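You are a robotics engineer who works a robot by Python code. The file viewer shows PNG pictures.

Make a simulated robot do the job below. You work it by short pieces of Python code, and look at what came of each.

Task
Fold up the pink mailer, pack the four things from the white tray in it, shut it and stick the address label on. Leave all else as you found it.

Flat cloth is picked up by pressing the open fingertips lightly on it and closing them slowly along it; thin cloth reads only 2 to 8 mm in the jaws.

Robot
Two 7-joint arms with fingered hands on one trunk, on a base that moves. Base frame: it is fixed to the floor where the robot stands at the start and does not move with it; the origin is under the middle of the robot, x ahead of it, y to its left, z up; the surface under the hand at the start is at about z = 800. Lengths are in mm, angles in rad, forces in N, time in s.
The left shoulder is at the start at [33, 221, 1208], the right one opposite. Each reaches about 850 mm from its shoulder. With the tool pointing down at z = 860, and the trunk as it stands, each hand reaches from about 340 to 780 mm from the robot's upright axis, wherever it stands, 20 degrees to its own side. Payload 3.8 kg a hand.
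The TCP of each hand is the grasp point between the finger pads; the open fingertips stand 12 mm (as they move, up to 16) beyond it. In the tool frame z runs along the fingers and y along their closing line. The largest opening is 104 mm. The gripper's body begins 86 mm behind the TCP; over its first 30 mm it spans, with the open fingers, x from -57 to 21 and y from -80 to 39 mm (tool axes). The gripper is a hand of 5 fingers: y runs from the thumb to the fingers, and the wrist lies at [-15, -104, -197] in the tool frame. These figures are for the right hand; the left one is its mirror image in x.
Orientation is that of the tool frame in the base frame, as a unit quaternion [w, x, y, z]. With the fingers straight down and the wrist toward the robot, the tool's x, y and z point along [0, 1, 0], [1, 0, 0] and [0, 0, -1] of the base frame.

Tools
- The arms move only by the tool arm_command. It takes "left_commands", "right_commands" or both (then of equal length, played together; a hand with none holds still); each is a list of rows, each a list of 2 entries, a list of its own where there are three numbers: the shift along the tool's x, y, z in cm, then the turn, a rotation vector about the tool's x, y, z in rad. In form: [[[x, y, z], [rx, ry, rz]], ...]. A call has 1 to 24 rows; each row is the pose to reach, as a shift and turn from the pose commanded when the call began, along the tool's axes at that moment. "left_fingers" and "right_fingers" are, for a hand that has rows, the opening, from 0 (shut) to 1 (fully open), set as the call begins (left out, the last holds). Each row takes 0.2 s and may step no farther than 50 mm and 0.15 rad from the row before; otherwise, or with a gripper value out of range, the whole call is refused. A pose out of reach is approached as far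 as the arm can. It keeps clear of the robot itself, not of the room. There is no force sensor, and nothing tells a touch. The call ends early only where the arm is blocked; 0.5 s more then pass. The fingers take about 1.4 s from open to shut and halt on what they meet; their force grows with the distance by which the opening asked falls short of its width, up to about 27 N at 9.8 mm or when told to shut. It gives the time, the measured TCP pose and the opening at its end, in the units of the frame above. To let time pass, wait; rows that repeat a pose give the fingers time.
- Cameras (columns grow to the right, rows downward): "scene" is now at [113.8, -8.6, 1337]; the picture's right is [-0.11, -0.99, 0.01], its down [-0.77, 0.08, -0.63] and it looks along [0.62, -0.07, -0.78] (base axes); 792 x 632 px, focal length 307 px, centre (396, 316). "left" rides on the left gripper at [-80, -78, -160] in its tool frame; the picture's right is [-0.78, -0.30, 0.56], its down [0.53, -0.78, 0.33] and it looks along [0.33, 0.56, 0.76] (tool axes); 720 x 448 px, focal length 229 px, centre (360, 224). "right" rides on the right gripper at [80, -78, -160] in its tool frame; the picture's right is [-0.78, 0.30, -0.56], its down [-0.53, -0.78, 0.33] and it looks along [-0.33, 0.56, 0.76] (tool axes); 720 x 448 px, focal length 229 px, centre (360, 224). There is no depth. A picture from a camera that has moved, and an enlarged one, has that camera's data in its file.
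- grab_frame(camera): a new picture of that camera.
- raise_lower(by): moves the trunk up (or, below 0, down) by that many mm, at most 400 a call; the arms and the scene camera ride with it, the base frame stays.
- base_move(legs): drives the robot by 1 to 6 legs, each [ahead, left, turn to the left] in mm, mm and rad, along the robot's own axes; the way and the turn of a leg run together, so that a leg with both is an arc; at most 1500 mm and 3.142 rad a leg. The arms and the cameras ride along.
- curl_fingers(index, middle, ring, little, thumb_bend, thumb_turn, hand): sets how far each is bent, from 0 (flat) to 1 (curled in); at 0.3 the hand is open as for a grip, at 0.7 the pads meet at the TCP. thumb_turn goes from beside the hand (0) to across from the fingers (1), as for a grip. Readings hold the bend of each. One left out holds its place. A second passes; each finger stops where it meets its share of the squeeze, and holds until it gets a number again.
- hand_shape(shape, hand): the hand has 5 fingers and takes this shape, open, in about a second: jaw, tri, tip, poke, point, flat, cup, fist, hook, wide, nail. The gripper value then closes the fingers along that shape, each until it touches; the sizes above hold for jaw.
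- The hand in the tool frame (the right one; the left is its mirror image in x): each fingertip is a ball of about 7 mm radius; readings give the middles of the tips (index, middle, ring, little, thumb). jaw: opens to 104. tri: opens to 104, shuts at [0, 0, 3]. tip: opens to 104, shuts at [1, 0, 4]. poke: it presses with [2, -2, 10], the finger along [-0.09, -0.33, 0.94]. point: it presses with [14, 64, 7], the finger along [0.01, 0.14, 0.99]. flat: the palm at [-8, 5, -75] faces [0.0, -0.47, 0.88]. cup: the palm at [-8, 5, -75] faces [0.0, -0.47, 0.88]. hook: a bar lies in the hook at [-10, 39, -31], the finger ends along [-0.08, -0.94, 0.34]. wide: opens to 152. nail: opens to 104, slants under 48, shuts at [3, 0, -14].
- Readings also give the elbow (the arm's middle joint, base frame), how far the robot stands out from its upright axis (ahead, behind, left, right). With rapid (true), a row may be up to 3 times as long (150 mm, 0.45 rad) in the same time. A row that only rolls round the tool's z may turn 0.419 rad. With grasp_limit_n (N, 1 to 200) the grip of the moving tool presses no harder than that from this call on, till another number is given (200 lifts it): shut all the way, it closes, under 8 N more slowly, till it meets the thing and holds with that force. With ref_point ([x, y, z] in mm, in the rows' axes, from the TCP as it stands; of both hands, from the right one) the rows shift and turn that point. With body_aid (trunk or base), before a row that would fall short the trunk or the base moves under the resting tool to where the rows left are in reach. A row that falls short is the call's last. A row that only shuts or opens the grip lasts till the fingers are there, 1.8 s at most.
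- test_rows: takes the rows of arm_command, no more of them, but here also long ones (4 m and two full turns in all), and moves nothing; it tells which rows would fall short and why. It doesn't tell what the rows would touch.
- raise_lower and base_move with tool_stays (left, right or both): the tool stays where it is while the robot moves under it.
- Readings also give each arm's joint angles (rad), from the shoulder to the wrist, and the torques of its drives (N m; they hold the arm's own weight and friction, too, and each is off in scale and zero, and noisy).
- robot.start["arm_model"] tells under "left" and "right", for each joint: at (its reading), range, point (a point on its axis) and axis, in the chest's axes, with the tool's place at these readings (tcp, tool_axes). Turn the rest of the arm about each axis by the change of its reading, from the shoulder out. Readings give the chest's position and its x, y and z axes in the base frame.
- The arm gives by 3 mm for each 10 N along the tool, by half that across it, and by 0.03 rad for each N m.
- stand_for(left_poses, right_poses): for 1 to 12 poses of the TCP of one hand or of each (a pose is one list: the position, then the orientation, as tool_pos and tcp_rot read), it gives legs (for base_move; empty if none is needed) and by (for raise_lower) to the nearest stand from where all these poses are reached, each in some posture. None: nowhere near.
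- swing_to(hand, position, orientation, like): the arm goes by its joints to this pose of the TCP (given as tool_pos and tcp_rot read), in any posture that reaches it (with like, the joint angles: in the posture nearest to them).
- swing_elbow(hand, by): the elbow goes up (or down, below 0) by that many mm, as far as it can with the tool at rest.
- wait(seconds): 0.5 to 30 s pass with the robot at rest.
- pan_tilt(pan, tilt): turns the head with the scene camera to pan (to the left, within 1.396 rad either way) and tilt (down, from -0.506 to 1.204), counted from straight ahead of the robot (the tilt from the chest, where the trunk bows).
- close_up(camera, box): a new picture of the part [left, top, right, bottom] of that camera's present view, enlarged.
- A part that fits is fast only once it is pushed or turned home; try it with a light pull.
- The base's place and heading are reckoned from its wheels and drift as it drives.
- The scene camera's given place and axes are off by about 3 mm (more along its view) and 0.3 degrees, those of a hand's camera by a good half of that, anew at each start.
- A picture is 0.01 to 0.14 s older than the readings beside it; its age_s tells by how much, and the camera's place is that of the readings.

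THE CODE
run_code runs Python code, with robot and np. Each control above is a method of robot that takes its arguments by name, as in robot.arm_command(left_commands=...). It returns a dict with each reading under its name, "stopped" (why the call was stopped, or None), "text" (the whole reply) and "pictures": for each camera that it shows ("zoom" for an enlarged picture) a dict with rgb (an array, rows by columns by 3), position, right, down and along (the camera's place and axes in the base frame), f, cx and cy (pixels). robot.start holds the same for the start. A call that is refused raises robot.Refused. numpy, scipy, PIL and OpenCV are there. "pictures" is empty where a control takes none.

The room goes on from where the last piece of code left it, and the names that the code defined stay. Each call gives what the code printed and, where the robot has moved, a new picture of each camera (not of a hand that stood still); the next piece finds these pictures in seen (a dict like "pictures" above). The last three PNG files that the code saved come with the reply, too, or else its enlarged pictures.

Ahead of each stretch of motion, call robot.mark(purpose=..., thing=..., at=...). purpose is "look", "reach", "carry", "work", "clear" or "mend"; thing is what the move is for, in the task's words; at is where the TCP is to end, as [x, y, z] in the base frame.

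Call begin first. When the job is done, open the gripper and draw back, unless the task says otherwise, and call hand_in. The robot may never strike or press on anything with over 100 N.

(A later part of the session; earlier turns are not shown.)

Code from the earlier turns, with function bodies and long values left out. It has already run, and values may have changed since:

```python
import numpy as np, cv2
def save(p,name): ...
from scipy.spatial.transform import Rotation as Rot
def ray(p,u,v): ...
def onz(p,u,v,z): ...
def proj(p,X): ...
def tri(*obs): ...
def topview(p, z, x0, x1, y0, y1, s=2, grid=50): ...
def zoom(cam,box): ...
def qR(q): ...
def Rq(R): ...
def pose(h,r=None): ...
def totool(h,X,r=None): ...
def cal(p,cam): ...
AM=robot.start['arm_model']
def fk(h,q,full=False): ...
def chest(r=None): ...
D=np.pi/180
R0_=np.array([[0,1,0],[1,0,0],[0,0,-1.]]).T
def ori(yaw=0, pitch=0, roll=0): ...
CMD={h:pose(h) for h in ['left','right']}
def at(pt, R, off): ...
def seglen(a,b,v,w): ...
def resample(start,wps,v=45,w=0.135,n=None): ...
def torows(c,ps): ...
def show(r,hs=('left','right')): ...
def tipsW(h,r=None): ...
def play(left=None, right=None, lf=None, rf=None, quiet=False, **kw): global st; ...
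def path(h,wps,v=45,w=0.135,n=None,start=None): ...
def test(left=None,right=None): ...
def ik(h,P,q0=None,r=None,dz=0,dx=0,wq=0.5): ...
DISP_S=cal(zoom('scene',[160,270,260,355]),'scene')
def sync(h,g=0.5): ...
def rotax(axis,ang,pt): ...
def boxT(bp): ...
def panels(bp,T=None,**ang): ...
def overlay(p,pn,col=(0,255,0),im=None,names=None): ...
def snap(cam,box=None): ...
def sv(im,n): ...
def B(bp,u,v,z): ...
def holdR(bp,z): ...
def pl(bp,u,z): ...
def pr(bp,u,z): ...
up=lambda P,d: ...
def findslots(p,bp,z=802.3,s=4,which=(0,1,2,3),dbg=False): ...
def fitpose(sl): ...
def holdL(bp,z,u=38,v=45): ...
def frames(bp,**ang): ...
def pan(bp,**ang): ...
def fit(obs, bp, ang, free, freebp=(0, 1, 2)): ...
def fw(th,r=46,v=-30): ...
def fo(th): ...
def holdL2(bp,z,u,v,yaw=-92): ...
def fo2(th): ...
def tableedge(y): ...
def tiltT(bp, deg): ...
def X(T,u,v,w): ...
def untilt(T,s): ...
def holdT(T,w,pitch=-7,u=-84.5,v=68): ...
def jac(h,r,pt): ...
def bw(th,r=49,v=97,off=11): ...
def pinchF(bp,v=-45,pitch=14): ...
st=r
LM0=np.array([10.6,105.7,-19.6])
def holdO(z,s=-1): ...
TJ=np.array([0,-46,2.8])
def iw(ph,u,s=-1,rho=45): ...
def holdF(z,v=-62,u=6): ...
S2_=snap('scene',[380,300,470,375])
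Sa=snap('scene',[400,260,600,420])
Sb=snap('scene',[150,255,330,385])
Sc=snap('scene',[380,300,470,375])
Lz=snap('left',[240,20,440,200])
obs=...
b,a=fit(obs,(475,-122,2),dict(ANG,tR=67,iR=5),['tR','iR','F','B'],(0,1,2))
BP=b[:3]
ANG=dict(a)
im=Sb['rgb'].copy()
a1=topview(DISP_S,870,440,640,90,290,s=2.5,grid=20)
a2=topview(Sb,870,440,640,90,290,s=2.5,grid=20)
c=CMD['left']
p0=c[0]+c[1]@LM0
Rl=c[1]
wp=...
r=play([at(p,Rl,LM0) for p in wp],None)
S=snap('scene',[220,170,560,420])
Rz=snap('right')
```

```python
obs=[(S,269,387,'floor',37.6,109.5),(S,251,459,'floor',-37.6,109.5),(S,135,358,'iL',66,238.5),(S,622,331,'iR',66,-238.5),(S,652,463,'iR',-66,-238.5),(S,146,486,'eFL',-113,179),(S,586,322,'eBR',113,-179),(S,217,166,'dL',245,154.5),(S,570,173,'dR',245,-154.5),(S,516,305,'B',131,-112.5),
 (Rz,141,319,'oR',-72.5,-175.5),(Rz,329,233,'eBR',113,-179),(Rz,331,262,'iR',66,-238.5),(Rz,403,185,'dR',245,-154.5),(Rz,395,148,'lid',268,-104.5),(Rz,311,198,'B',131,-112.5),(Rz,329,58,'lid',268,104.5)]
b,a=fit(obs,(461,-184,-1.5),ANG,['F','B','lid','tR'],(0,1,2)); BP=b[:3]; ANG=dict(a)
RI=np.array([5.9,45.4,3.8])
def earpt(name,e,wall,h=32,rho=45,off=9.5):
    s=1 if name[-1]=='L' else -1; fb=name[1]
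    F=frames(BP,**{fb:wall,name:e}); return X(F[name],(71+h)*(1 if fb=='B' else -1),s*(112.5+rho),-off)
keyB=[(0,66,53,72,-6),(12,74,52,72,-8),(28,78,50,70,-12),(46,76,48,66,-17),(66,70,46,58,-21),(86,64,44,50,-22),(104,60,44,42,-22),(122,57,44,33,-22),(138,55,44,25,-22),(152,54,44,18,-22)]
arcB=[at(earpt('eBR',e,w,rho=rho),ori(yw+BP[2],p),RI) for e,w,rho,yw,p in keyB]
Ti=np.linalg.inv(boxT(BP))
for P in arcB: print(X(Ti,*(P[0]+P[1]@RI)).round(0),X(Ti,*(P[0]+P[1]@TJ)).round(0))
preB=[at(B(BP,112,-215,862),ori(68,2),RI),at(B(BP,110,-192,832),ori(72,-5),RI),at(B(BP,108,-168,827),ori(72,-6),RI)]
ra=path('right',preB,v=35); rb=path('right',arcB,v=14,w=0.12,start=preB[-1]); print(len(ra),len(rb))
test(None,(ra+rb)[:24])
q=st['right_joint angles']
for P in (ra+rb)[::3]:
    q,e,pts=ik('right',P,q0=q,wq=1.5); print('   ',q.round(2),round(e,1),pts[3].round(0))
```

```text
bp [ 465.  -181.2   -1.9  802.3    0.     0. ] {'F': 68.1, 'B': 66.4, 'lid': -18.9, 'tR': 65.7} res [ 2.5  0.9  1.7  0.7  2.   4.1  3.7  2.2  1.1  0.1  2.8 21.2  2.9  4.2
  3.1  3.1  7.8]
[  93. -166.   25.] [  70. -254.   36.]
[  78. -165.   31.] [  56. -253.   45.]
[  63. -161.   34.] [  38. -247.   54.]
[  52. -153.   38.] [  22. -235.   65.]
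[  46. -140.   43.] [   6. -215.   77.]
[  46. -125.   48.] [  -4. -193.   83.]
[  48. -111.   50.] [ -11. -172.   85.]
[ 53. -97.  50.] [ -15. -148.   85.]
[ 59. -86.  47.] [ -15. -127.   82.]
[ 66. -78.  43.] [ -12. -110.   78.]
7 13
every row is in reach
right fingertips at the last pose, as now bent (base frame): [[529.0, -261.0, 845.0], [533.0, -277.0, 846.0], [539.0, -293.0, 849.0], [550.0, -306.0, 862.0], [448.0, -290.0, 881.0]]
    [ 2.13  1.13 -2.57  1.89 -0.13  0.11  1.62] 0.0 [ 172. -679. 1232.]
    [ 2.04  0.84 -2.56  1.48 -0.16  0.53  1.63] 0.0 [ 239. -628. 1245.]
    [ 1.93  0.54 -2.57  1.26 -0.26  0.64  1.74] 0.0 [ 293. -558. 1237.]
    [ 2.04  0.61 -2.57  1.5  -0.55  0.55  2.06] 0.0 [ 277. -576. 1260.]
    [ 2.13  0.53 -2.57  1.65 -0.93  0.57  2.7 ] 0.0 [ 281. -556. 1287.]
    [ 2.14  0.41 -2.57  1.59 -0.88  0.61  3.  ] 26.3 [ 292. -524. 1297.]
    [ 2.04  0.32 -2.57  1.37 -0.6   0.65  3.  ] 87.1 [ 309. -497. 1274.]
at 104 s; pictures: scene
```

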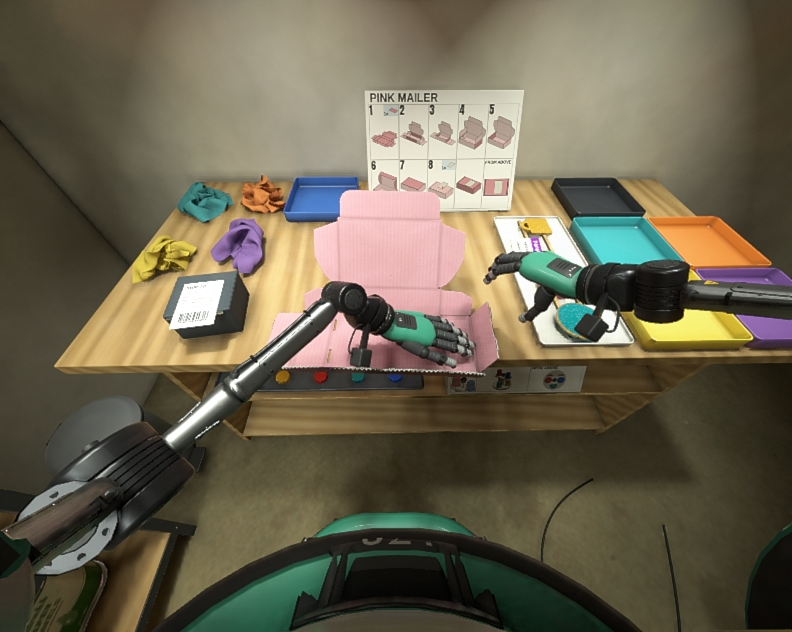

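```python
import inspect
print(BP,ANG)
S=snap('scene'); L=snap('left'); Rp=snap('right')
Sz=snap('scene',[250,130,650,450])
sv(Sz['rgb'],'a.png'); sv(overlay(Sz,pan(BP,**ANG)),'b.png'); sv(np.vstack([L['rgb'],Rp['rgb']]),'c.png')
show(st)
```

```text
(np.float64(464.9963601013747), np.float64(-181.24434909714765), np.float64(-1.8880357347504688)) {'F': np.float64(68.06814631876094), 'B': np.float64(66.37223998816916), 'lid': np.float64(-18.86623559583963), 'eBL': 0, 'tR': np.float64(65.7306306571259), 'iR': np.float64(0.006847118113884538)}
t 104.1 stopped None
left pos [ 423.7 -249.7  782.7] err [-1.3  0.4 -1.8] roterr [ 0.1 -0.2 -0.1] w 0.0 q [0.562, 0.307, -0.777, 1.566, 1.11, -1.171, -0.787] elbow [184.8, 89.1, 950.3]
right pos [ 495.2 -406.8  899.9] err [-0.9 -0.1  0.1] roterr [-0.2 -0.1  0.1] w 77.5 q [2.093, 1.246, -2.513, 2.009, 0.042, -0.026, 1.433] elbow [148.2, -693.8, 1215.8]
at 104 s; pictures: a.png, b.png, c.png
```

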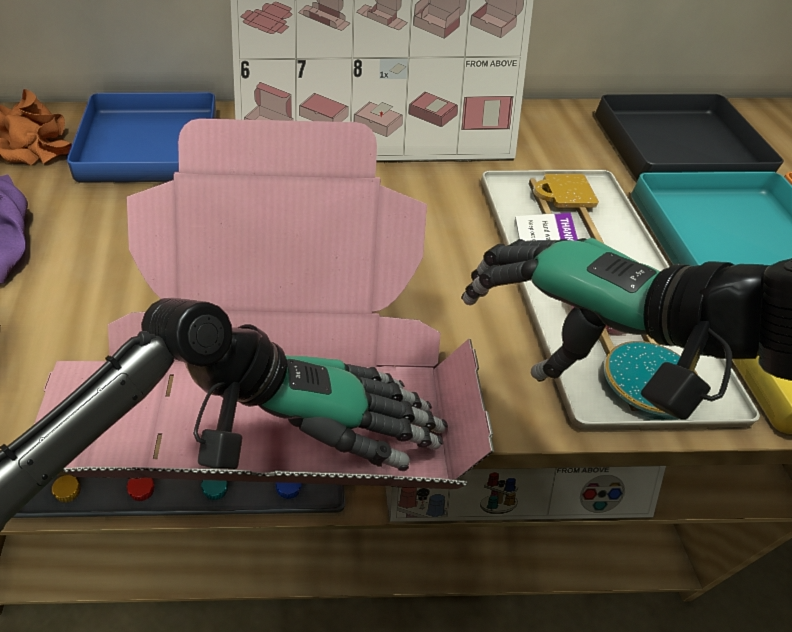

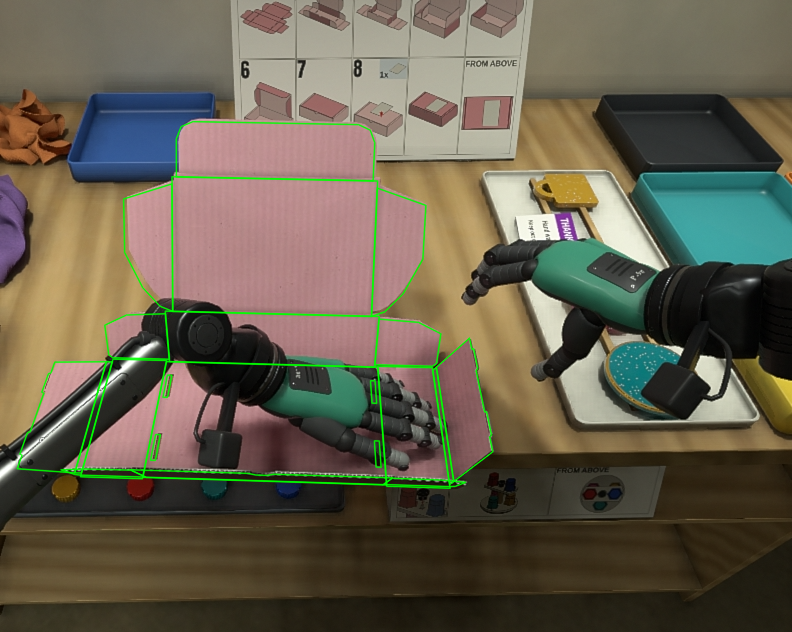

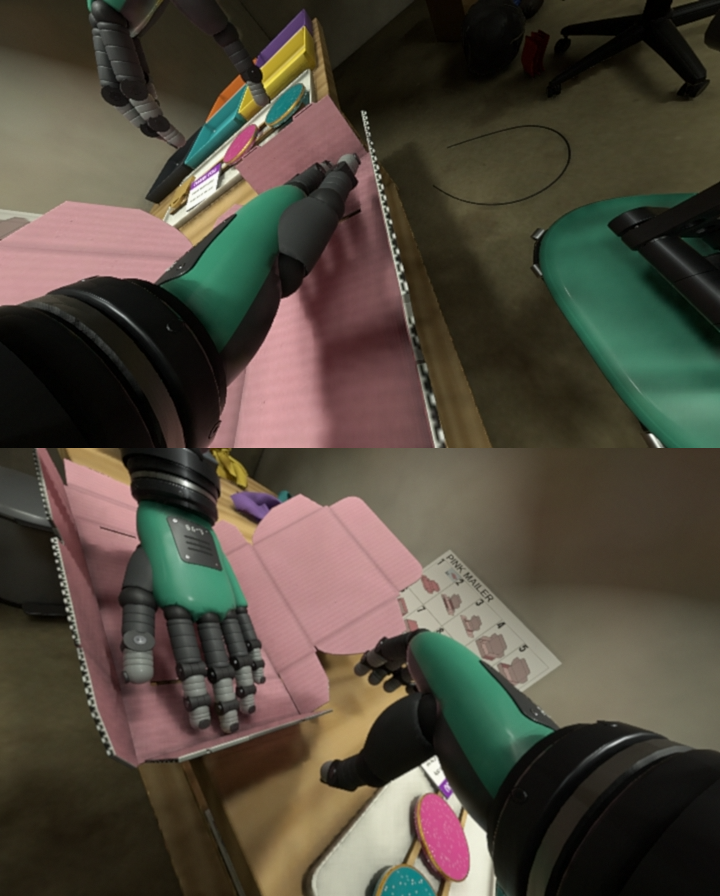

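```python
print(keyB)
def inB(P,bp=None):
    bp=bp or BP
    T=np.linalg.inv(boxT(bp)); return (T[:3,:3]@np.atleast_2d(P).T).T+T[:3,3]
def ypr(R):
    M=R@R0_.T; a=Rot.from_matrix(M).as_euler('ZXY')/D; return np.round([a[0],-a[2],a[1]],1)
for P in ra+rb:
    print(ypr(P[1]), 'idx',inB(P[0]+P[1]@RI).round(0),'thumb',inB(P[0]+P[1]@TJ).round(0),'little',inB(P[0]+P[1]@np.array([-43,45,-19])).round(0))
print(st['right_fingertips'],st['left_fingertips'])
print(AM['right']['range'])
sv(snap('scene',[400,260,560,400])['rgb'],'a.png')
```

```text
[(0, 66, 53, 72, -6), (12, 74, 52, 72, -8), (28, 78, 50, 70, -12), (46, 76, 48, 66, -17), (66, 70, 46, 58, -21), (86, 64, 44, 50, -22), (104, 60, 44, 42, -22), (122, 57, 44, 33, -22), (138, 55, 44, 25, -22), (152, 54, 44, 18, -22)]
[45.5 18.1 -0.8] idx [[  77. -195.  101.]] thumb [[  22. -263.   74.]] little [[ 107. -233.  123.]]
[51.1 14.1 -1.2] idx [[  86. -199.   91.]] thumb [[  38. -274.   69.]] little [[ 121. -233.  114.]]
[56.7 10.  -1.2] idx [[  95. -204.   80.]] thumb [[  53. -284.   65.]] little [[ 134. -233.  104.]]
[62.3  6.  -0.8] idx [[ 103. -209.   70.]] thumb [[  69. -294.   62.]] little [[ 146. -233.   93.]]
[67.9  2.1 -0. ] idx [[ 112. -215.   60.]] thumb [[  86. -303.   58.]] little [[ 157. -233.   83.]]
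[71.3 -3.8 -0. ] idx [[ 110. -196.   35.]] thumb [[  90. -285.   42.]] little [[ 157. -209.   58.]]
[72. -6.  0.] idx [[ 108. -168.   25.]] thumb [[  88. -257.   35.]] little [[ 156. -180.   47.]]
[70.5 -6.   0. ] idx [[  96. -166.   25.]] thumb [[  74. -254.   36.]] little [[ 143. -179.   48.]]
[70.1 -7.3  0. ] idx [[  84. -165.   29.]] thumb [[  61. -253.   42.]] little [[ 131. -178.   52.]]
[69.3 -9.7  0. ] idx [[  72. -164.   33.]] thumb [[  48. -251.   49.]] little [[ 119. -176.   55.]]
[ 67.5 -12.7   0. ] idx [[  61. -160.   35.]] thumb [[  36. -245.   56.]] little [[ 109. -173.   57.]]
[ 64.6 -16.4   0. ] idx [[  53. -154.   37.]] thumb [[  24. -236.   64.]] little [[ 100. -168.   59.]]
[ 59.7 -19.2   0.1] idx [[  49. -146.   41.]] thumb [[  13. -224.   72.]] little [[  95. -163.   62.]]
[ 54.4 -21.2   0. ] idx [[  46. -137.   44.]] thumb [[   4. -210.   78.]] little [[  91. -157.   66.]]
[ 48.7 -21.9   0. ] idx [[  46. -126.   47.]] thumb [[  -3. -195.   82.]] little [[  89. -151.   69.]]
[ 42.6 -22.    0. ] idx [[  48. -115.   49.]] thumb [[  -9. -179.   85.]] little [[  88. -145.   71.]]
[ 36.2 -22.   -0. ] idx [[  50. -105.   50.]] thumb [[ -13. -162.   85.]] little [[  87. -138.   71.]]
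[ 29.5 -22.    0. ] idx [[ 54. -95.  49.]] thumb [[ -15. -144.   85.]] little [[  87. -132.   71.]]
[ 22.8 -22.    0. ] idx [[ 60. -86.  47.]] thumb [[ -14. -126.   82.]] little [[  88. -127.   68.]]
[ 16.1 -22.    0. ] idx [[ 66. -78.  43.]] thumb [[ -12. -110.   78.]] little [[  89. -122.   64.]]
[[5.9, 45.4, 3.8], [-10.9, 45.8, 4.2], [-28.3, 46.2, 0.0], [-42.9, 47.9, -13.8], [0.1, -46.4, 2.9]] [[-10.5, 96.6, -24.0], [10.7, 106.4, -19.0], [32.2, 98.4, -23.9], [54.8, 75.0, -35.8], [-39.8, 57.2, -47.4]]
[[-1.15192, 2.96706], [-0.40143, 2.56563], [-2.56563, 2.56563], [0.03491, 2.51327], [-2.86234, 2.86234], [-2.00713, 2.00713], [-3.00197, 3.00197]]
at 104 s; pictures: a.png
```

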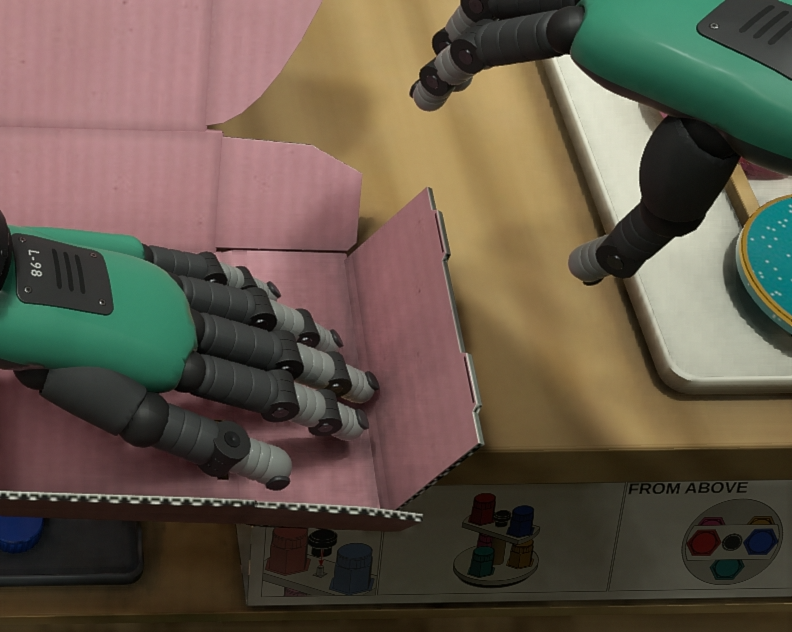

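```python
la=path('left',[up(CMD['left'],10),holdF(826),holdF(812),holdF(793)],n=7)
test(la,ra)
robot.mark(purpose='reach',thing='back right ear of the pink mailer',at=[float(x) for x in ra[-1][0]])
r=play(la,ra)
print(inB(tipsW('left')).round(0),inB(tipsW('right')).round(0))
sv(snap('scene',[330,230,590,430])['rgb'],'a.png')
```

```text
every row is in reach
left fingertips at the last pose, as now bent (base frame): [[447.0, -233.0, 797.0], [468.0, -244.0, 792.0], [490.0, -234.0, 794.0], [514.0, -211.0, 802.0], [419.0, -192.0, 817.0]]
right fingertips at the last pose, as now bent (base frame): [[567.0, -352.0, 828.0], [583.0, -357.0, 828.0], [599.0, -362.0, 832.0], [615.0, -363.0, 845.0], [544.0, -442.0, 839.0]]
t 106.3 stopped None
left pos [ 457.5 -140.4  767. ] err [1.6 0.5 5.5] roterr [-2.3 -1.   0. ] w 0.0 q [0.576, 0.447, -0.644, 1.41, 1.381, -1.272, -1.18] elbow [181.3, 130.6, 965.3]
right pos [ 556.5 -397.1  836.4] err [-2.7 -0.   0.9] roterr [-0.2 -0.1 -0.2] w 77.4 q [1.773, 0.693, -2.222, 1.279, -0.724, 0.723, 2.002] elbow [276.3, -590.6, 1201.2]
[[-15. -52.   7.]
 [  6. -64.   6.]
 [ 29. -54.   7.]
 [ 51. -26.   9.]
 [-44.  -9.  23.]] [[ 105. -168.   25.]
 [ 122. -173.   25.]
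 [ 139. -177.   29.]
 [ 154. -178.   43.]
 [  85. -257.   36.]]
at 106 s; pictures: scene, right, left, a.png
```

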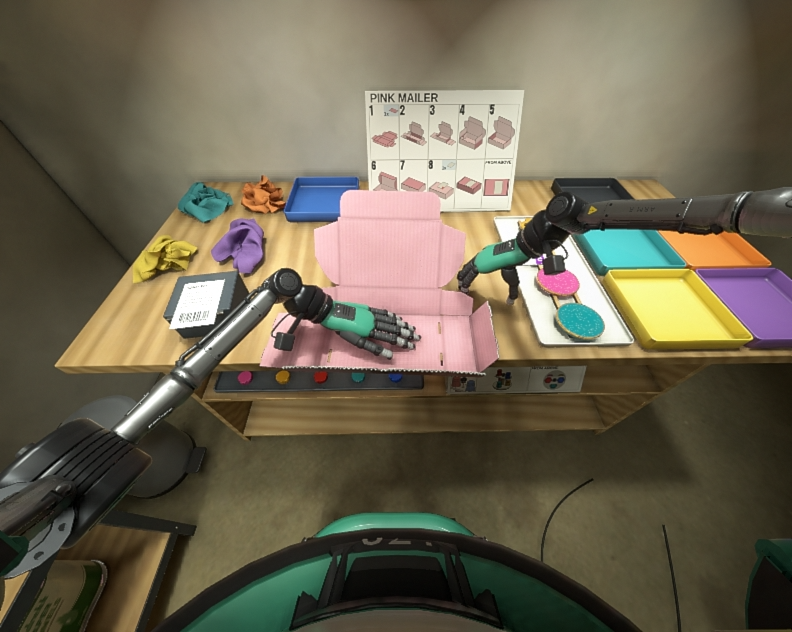

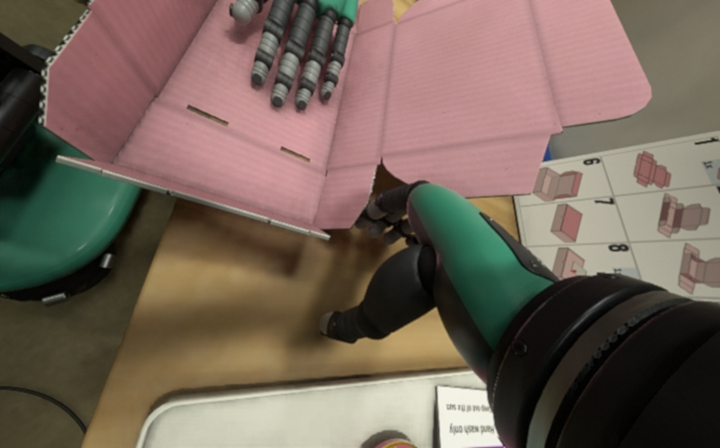

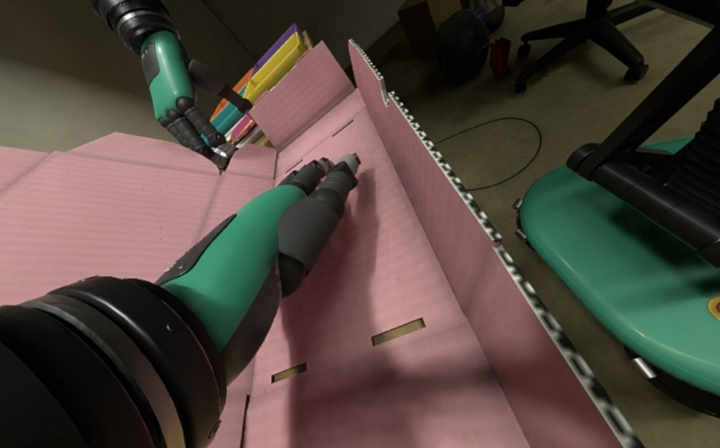

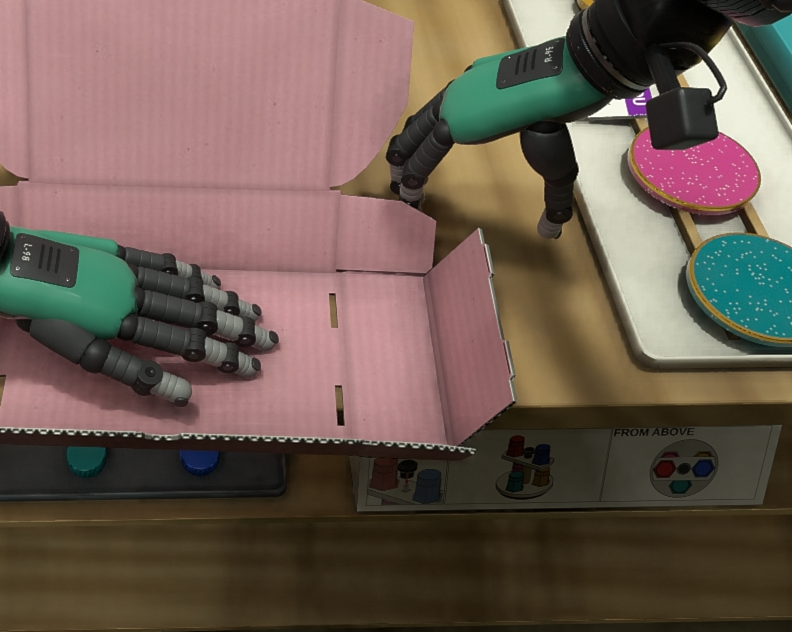

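```python
robot.mark(purpose='work',thing='back right ear of the pink mailer',at=[float(x) for x in rb[-1][0]])
r=play(None,rb[:8])
print(inB(tipsW('right')).round(0))
sv(snap('scene',[330,230,590,430])['rgb'],'a.png')
```

```text
t 110.4 stopped None
right pos [ 485.7 -348.9  871.7] err [ 1.1 -5.6  1.5] roterr [ 0.1 -0.6 -1.1] w 76.9 q [0.747, 0.506, -0.621, 1.693, -2.307, 1.663, 2.969] elbow [218.3, -548.5, 998.1]
[[  50. -130.   49.]
 [  61. -143.   49.]
 [  76. -153.   53.]
 [  91. -157.   65.]
 [  -3. -202.   84.]]
at 110 s; pictures: scene, right, left, a.png
```

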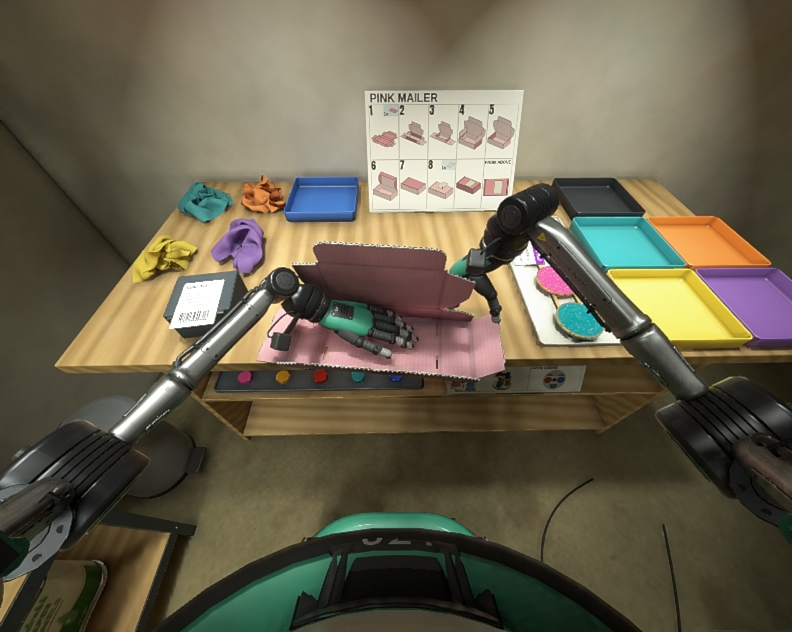

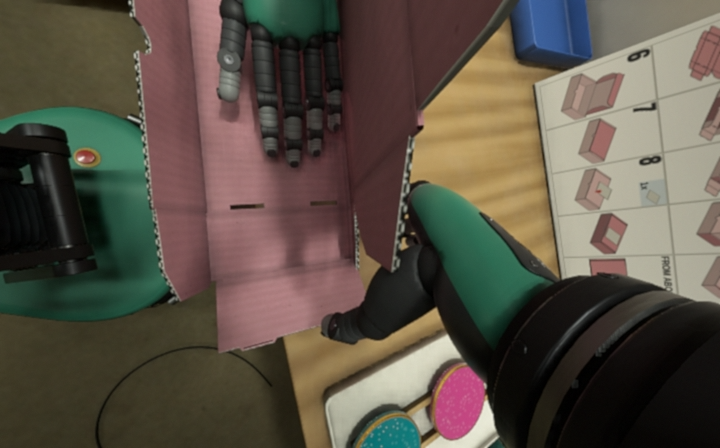

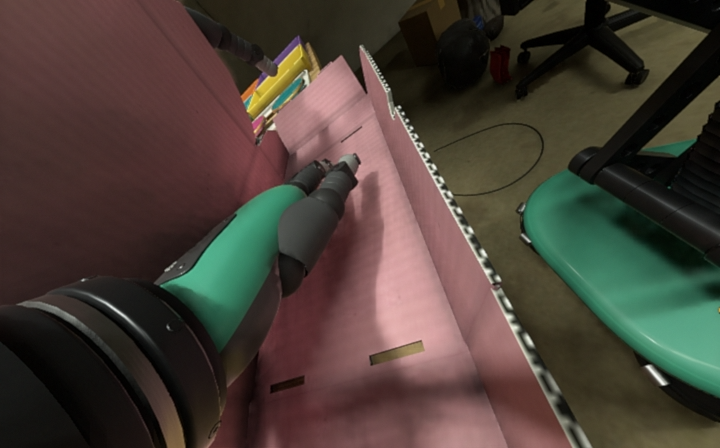

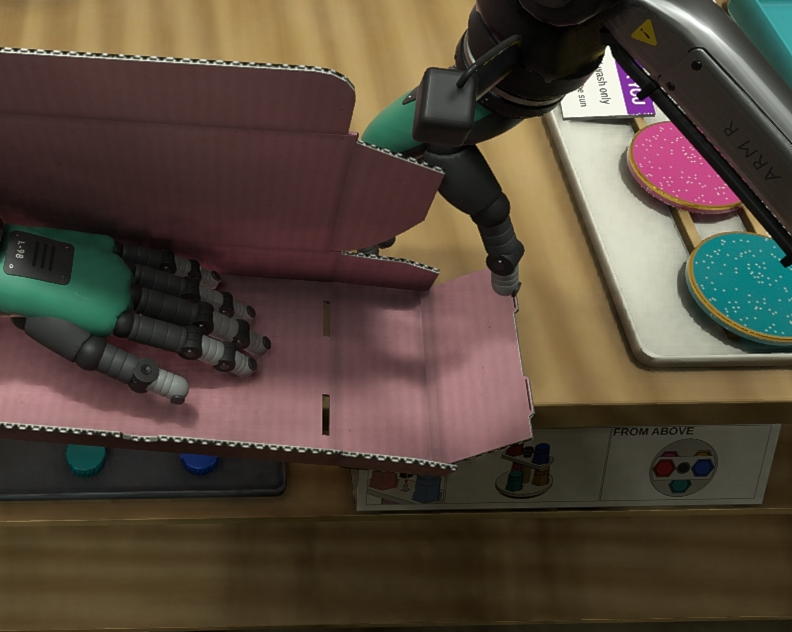

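```python
Sz=snap('scene',[330,230,590,430]); Rp=snap('right'); Rz=snap('right',[200,120,500,360])
sv(Rz['rgb'],'b.png'); sv(snap('scene',[410,260,520,350])['rgb'],'c.png')
obs=[(Sz,326,319,'floor',37.6,-109.5),(Sz,325,415,'floor',-37.6,-109.5),(Rp,247,206,'floor',-37.6,-109.5),(Rp,325,203,'floor',37.6,-109.5),
     (Sz,342,252,'B',128,-112.5),(Sz,440,270,'eBR',113,-179),(Sz,456,467,'eFR',-113,-179),(Sz,444,171,'dR',245,-154.5),(Sz,357,134,'lid',268,-104.5),(Sz,531,441,'iR',-66,-238.5)]
b2,a2=fit(obs,BP,dict(ANG,B=110,lid=0),['B','eBR','lid','F','tR','dR'])
sv(overlay(Sz,pan(b2,**a2)),'a.png')
show(st)
```

```text
bp [ 464.7 -175.7   -5.8  802.3    0.     0. ] {'B': 108.9, 'eBR': 1.1, 'lid': -4.3, 'F': 68.9, 'tR': 40.7, 'dR': 4.9} res [0.3 0.5 1.8 1.9 1.  0.2 0.9 0.5 0.6 0.2]
t 110.4 stopped None
left pos [ 456.5 -140.9  770.8] err [0.6 0.  9.3] roterr [-3.7 -1.6 -0.7] w 96.0 q [0.569, 0.452, -0.63, 1.417, 1.407, -1.276, -1.208] elbow [180.3, 132.8, 961.2]
right pos [ 485.7 -348.9  871.7] err [ 1.1 -5.6  1.5] roterr [ 0.1 -0.6 -1.1] w 76.9 q [0.747, 0.506, -0.621, 1.693, -2.307, 1.663, 2.969] elbow [218.3, -548.5, 998.1]
at 110 s; pictures: b.png, c.png, a.png
```

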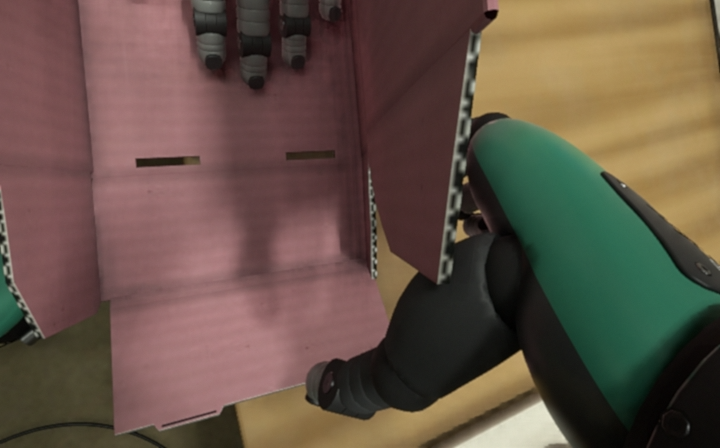

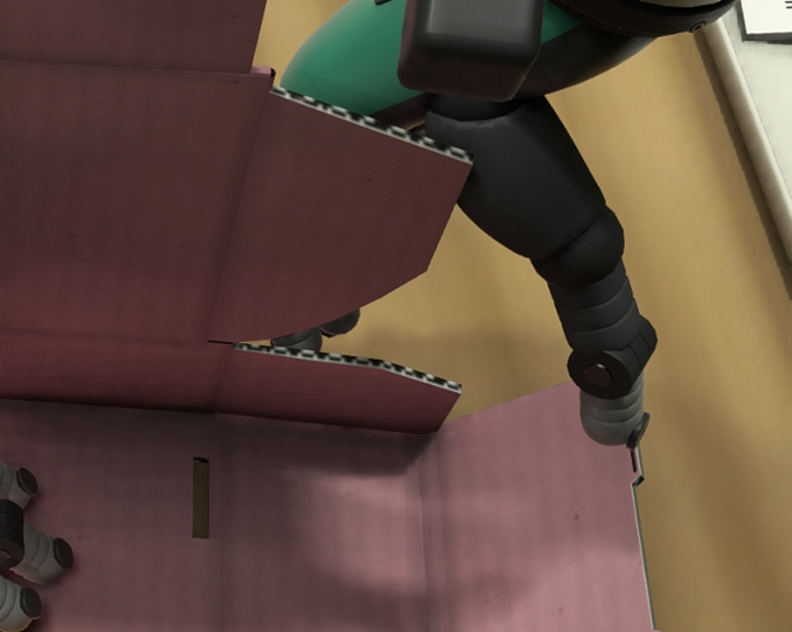

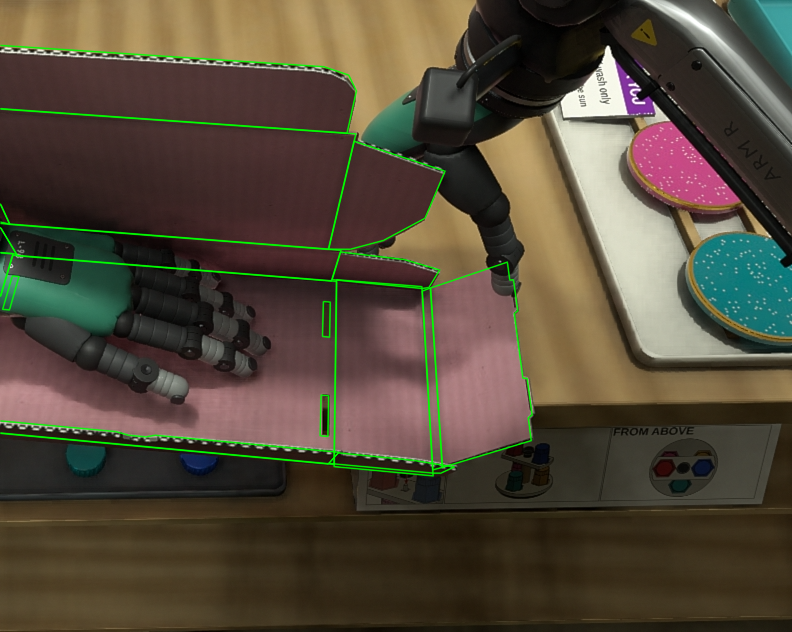

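```python
HM=dict(mcp=np.array([[10,27,-71],[-10.5,31,-69],[-30,27,-71],[-47,17,-76]],float),
        L=[82.,89.,82.,70.], tb=np.array([8,-38,-92.]), )
def handsph(h,P,tips=None):
    # spheres (centre,radius,label) of the hand at tool pose P
    tips=np.array(tips if tips is not None else st[h+'_fingertips'],float).copy()
    m=np.array([1,1,1.]) if h=='right' else np.array([-1,1,1.])
    tips=tips*m; out=[]
    for i,nm in enumerate(['index','middle','ring','little']):
        a=HM['mcp'][i]; b=tips[i]; c=np.linalg.norm(b-a); L=max(HM['L'][i],c+0.01)
        from scipy.optimize import brentq
        th=brentq(lambda t:np.sin(t)/t-c/L,1e-4,3.1); d=(b-a)/c
        n=np.array([0,d[2],-d[1]]); n/=np.linalg.norm(n); Rr=L/(2*th)
        for s in np.linspace(-1,1,11):
            p=(a+b)/2+d*Rr*np.sin(s*th)+n*Rr*(np.cos(s*th)-np.cos(th))
            out.append((p,8.5-1.5*s if s>-0.9 else 11,nm+('T' if s>0.95 else '')))
    a=HM['tb']; b=tips[4]; c=np.linalg.norm(b-a); d=(b-a)/c
    n=np.array([0,-d[2],d[1]]); n/=np.linalg.norm(n)
    for s in np.linspace(0,1,13):
        p=a+(b-a)*s+n*HM.get('tbul',6)*np.sin(np.pi*s)
        out.append((p,np.interp(s,[0,0.25,0.5,0.8,1],[14,16,11,9,7.3]),'thumb'+('T' if s>0.99 else '')))
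    for s in np.linspace(0,1,6):
        for x in np.linspace(0,1,5):
            p0=np.array([8-53*x,19-8*x,-79-3*x]); p1=np.array([0-30*x,-48,-122])
            out.append((p0+(p1-p0)*s,12+7*s,'palm'))
    for s in np.linspace(0,1,4): out.append((np.array([-15,-66,-142])*(1-s)+s*np.array([-15,-104,-197]),34,'wrist'))
    out.append((np.array([86,-86,-172.]),24,'cam'))
    C=np.array([o[0] for o in out])*m
    return P[0]+C@P[1].T,np.array([o[1] for o in out]),[o[2] for o in out]
def drawhand(p,h,P=None,im=None,tips=None,col=(255,255,0)):
    C,Rr,N=handsph(h,P or pose(h),tips); im=np.ascontiguousarray(p['rgb'].copy()) if im is None else im
    M=np.zeros(im.shape[:2],np.uint8)
    for c,r_ in zip(C,Rr):
        d=(c-p['position'])@p['along']
        if d<60: continue
        uv=proj(p,c); cv2.circle(M,(int(uv[0]),int(uv[1])),int(round(r_*p['f']/d)),255,-1)
    cs,_=cv2.findContours(M,cv2.RETR_LIST,cv2.CHAIN_APPROX_NONE); cv2.drawContours(im,cs,-1,col,1)
    return im
def polydist(C,P):
    n=np.cross(P[1]-P[0],P[-1]-P[0]); n/=np.linalg.norm(n); e1=(P[1]-P[0])/np.linalg.norm(P[1]-P[0]); e2=np.cross(n,e1)
    Q=np.stack([(P-P[0])@e1,(P-P[0])@e2],1); c=np.stack([(C-P[0])@e1,(C-P[0])@e2],1); w=(C-P[0])@n
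    A=Q; Bq=np.roll(Q,-1,0); E=Bq-A
    t=np.clip(((c[:,None]-A)*E).sum(2)/(E*E).sum(1),0,1); d=np.linalg.norm(c[:,None]-A-t[...,None]*E,axis=2).min(1)
    cond=((A[:,1]>c[:,None,1])!=(Bq[:,1]>c[:,None,1]))&(c[:,None,0]<E[:,0]*(c[:,None,1]-A[:,1])/np.where(E[:,1]==0,1e-9,E[:,1])+A[:,0])
    d[cond.sum(1)%2==1]=0
    return np.hypot(d,w)
def clear(h,P,pn,tips=None,lim=8,skip=()):
    C,Rr,N=handsph(h,P,tips); o={}
    for n,Q in pn.items():
        if n.startswith('slot') or n in skip: continue
        d=polydist(C,Q)-Rr-1.4; i=d.argmin()
        if d[i]<lim: o[n]=(N[i],round(float(d[i]),1))
    return o
pn=pan(b2,**a2)
print(clear('left',pose('left'),pn),clear('right',pose('right'),pn))
Sz=snap('scene',[270,190,590,420]); Lp=snap('left')
sv(drawhand(Sz,'right',im=drawhand(Sz,'left')),'a.png')
sv(np.vstack([drawhand(Rp,'right',im=drawhand(Rp,'left')),drawhand(Lp,'right',im=drawhand(Lp,'left'))]),'b.png')
```

```text
{'floor': ('middleT', -3.5), 'B': ('palm', 3.8), 'lid': ('palm', 3.9), 'dL': ('wrist', -1.7)} {'eBR': ('indexT', -2.4), 'dR': ('thumb', 1.6)}
at 110 s; pictures: a.png, b.png
```

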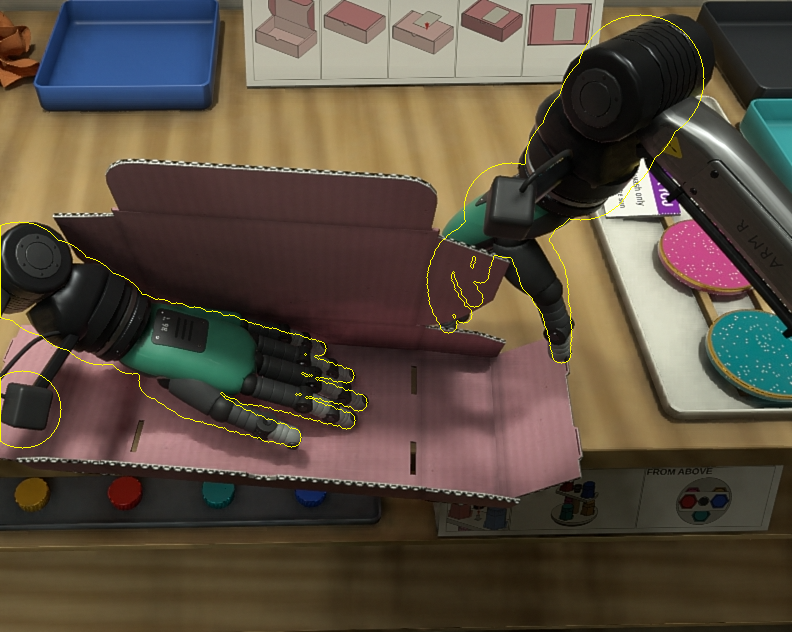

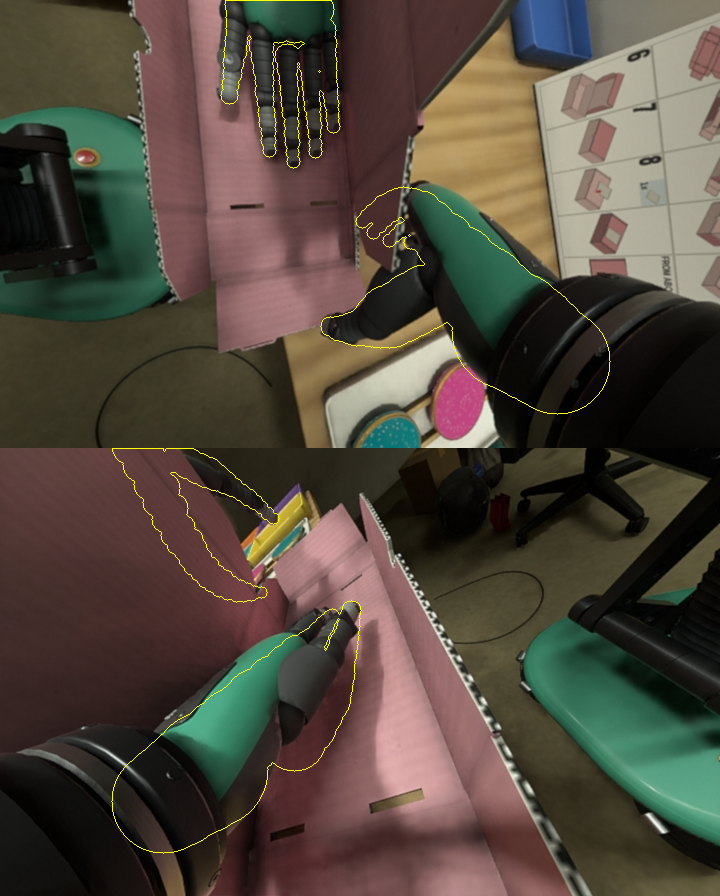

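```python
HM['tb']=np.array([4,-18,-84.]); HM['tbul']=7; HM['mcp']=np.array([[10,30,-74],[-10.5,34,-72],[-30,30,-74],[-47,20,-79]],float); HM['L']=[84.,91.,84.,72.]
src=inspect.getsource(handsph).replace("np.array([8-53*x,19-8*x,-79-3*x]); p1=np.array([0-30*x,-48,-122])","np.array([8-53*x,23-8*x,-83-3*x]); p1=np.array([-2-26*x,-42,-130])").replace("np.array([-15,-66,-142])","np.array([-15,-62,-152])").replace(",34,'wrist'",",36,'wrist'").replace("[14,16,11,9,7.3]","[11,15,11,9,7.3]")
exec(src); handsph_src=src
sv(drawhand(Sz,'right',im=drawhand(Sz,'left')),'a.png')
sv(np.vstack([drawhand(Rp,'right',im=drawhand(Rp,'left')),drawhand(Lp,'right',im=drawhand(Lp,'left'))]),'b.png')
print(clear('left',pose('left'),pn),clear('right',pose('right'),pn))
BP=tuple(b2[:3]); 
def oB(yaw,pitch=0,roll=0): return ori(yaw+BP[2],pitch,roll)
def idxp(u,v,z,yaw,pitch=0,roll=0,off=None): return at(B(BP,u,v,z),oB(yaw,pitch,roll),RI if off is None else off)
print(inB(tipsW('right')).round(0),inB(tipsW('left')).round(0),ypr(CMD['right'][1]))
```

```text
{'floor': ('middleT', -3.5), 'B': ('palm', 1.9), 'lid': ('palm', 1.9), 'dL': ('wrist', -4.9)} {'eBR': ('indexT', -2.4), 'dR': ('thumb', 1.9)}
[[  60. -132.   49.]
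 [  72. -144.   49.]
 [  87. -153.   53.]
 [ 103. -156.   65.]
 [  12. -207.   84.]] [[-15. -56.  11.]
 [  7. -64.   5.]
 [ 32. -53.   6.]
 [ 51. -28.  15.]
 [-45. -17.  27.]] [ 48.7 -21.9   0. ]
at 110 s; pictures: a.png, b.png
```

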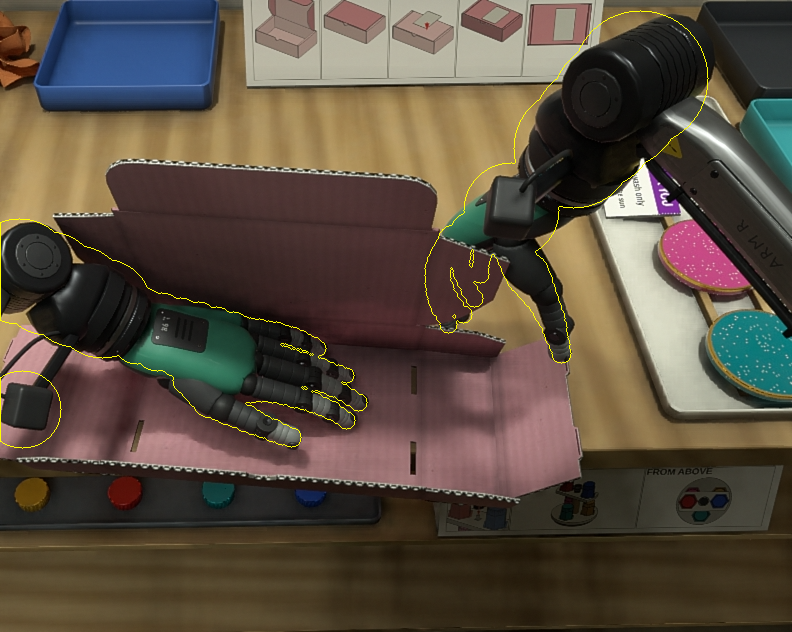

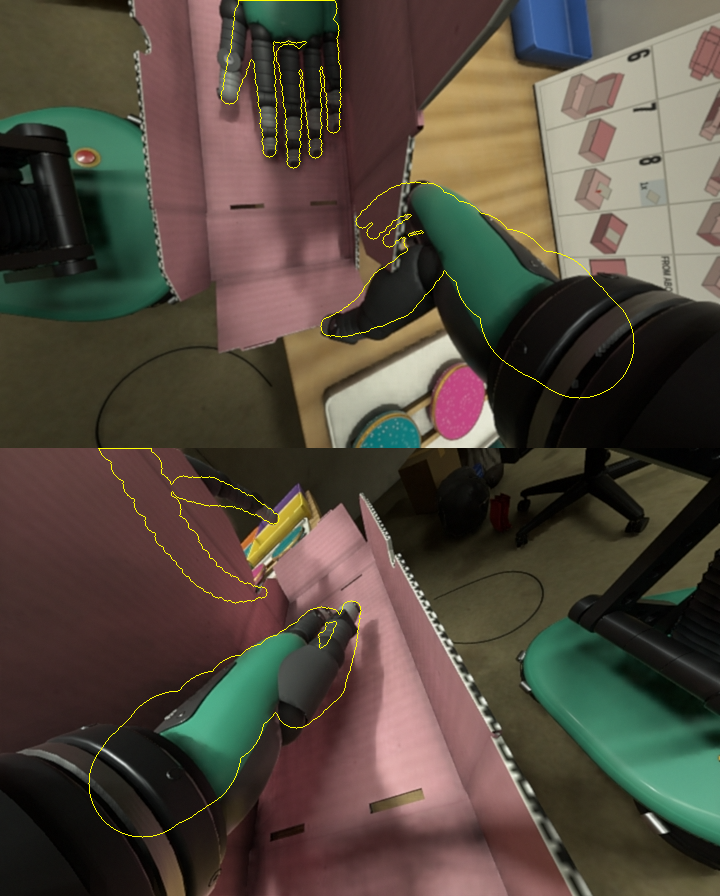

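```python
keyB=[(0,76,52,18,27,0),(15,80,52,18,28,0),(35,78,50,18,28,0),(55,74,48,19,28,-2),(75,68,46,21,27,-5),(95,62,44,24,24,-8),(112,59,44,27,20,-10),(128,57,44,30,16,-10),(142,55,44,32,12,-10),(152,54,44,32,10,-10)]
arcB=[at(earpt('eBR',e,w,h,rho),oB(y,p),RI) for e,w,rho,h,y,p in keyB]
preB=[idxp(85,-165,46,45,-20),idxp(104,-174,50,25,-17),idxp(106,-174,48,10,-13),idxp(103,-168,27,12,-4),idxp(98,-165,17,26,0)]
for P,w in zip(preB,(85,68,66,66,66)):
    print(inB(P[0]+P[1]@RI).round(0),inB(P[0]+P[1]@TJ).round(0),clear('right',P,pan(BP,**dict(ANG,B=w,lid=-12))))
for P,k in zip(arcB,keyB):
    print(k,inB(P[0]+P[1]@RI).round(0),inB(P[0]+P[1]@TJ).round(0),clear('right',P,pan(BP,**dict(ANG,B=k[1],eBR=k[0],lid=-8)),lim=6),
      '| +18:',clear('right',P,pan(BP,**dict(ANG,B=k[1]+18,eBR=k[0],lid=-5)),skip=('eBR','iR','tR'),lim=5),'| L',clear('left',pose('left'),{'e':pan(BP,**dict(ANG,B=k[1],eBR=k[0]))['eBR']}))
ra=path('right',preB,v=30); rb=path('right',arcB,v=14,start=preB[-1]); print(len(ra),len(rb))
test(None,ra); test(None,[ra[-1]]+rb)
q=None
for P in ra+rb:
    q,e,_=ik('right',P,q); print(q.round(2),round(e,1))
```

```text
[[  85. -165. -756.]] [[  29. -230. -724.]] {}
[[ 104. -174. -752.]] [[  28. -216. -725.]] {}
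[[ 106. -174. -754.]] [[  20. -195. -733.]] {}
[[ 103. -168. -775.]] [[  15. -193. -768.]] {}
[[  98. -165. -785.]] [[  18. -210. -784.]] {}
(0, 76, 52, 18, 27, 0) [[  85. -164.   15.]] [[   6. -211.   16.]] {'eBR': ('index', -2.9), 'iR': ('thumb', -5.5)} | +18: {} | L {}
(15, 80, 52, 18, 28, 0) [[  70. -165.   18.]] [[  -8. -213.   19.]] {'eBR': ('index', -1.7), 'iR': ('thumb', -3.0)} | +18: {} | L {}
(35, 78, 50, 18, 28, 0) [[  54. -159.   22.]] [[ -24. -207.   23.]] {'eBR': ('index', -4.0), 'iR': ('thumb', -7.4)} | +18: {} | L {}
(55, 74, 48, 19, 28, -2) [[  44. -148.   28.]] [[ -34. -196.   32.]] {'eBR': ('index', -5.6), 'iR': ('thumb', -9.2)} | +18: {} | L {}
(75, 68, 46, 21, 27, -5) [[  40. -134.   35.]] [[ -38. -180.   44.]] {'eBR': ('index', -5.2), 'iR': ('thumbT', 3.8)} | +18: {} | L {}
(95, 62, 44, 24, 24, -8) [[  43. -118.   42.]] [[ -37. -160.   56.]] {'eBR': ('index', -4.8)} | +18: {} | L {}
(112, 59, 44, 27, 20, -10) [[  47. -105.   46.]] [[ -36. -141.   63.]] {'eBR': ('index', -2.8)} | +18: {} | L {}
(128, 57, 44, 30, 16, -10) [[ 53. -93.  47.]] [[ -31. -123.   64.]] {'eBR': ('index', -1.4)} | +18: {'lid': ('middle', 4.6), 'dR': ('middle', 4.6)} | L {}
(142, 55, 44, 32, 12, -10) [[ 61. -84.  46.]] [[ -26. -108.   63.]] {'eBR': ('index', -0.7)} | +18: {'B': ('middle', 1.6), 'lid': ('middle', 0.1), 'dR': ('ring', 2.6)} | L {}
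(152, 54, 44, 32, 10, -10) [[ 66. -78.  43.]] [[ -21. -100.   60.]] {'eBR': ('indexT', -0.6)} | +18: {'B': ('middle', -2.8), 'lid': ('middle', -4.4), 'dR': ('ring', -1.3)} | L {}
35 68
Traceback (most recent call last):
  File "code88", line 11, in <module>
    test(None,ra); test(None,[ra[-1]]+rb)
    ~~~~^^^^^^^^^
  File "code14", line 55, in test
    print(robot.test_rows(**a)['text'])
          ~~~~~~~~~~~~~~~^^^^^
Refused: the rows must be a list of 1 to 24 entries
at 110 s; pictures: none, as the robot has not moved
```

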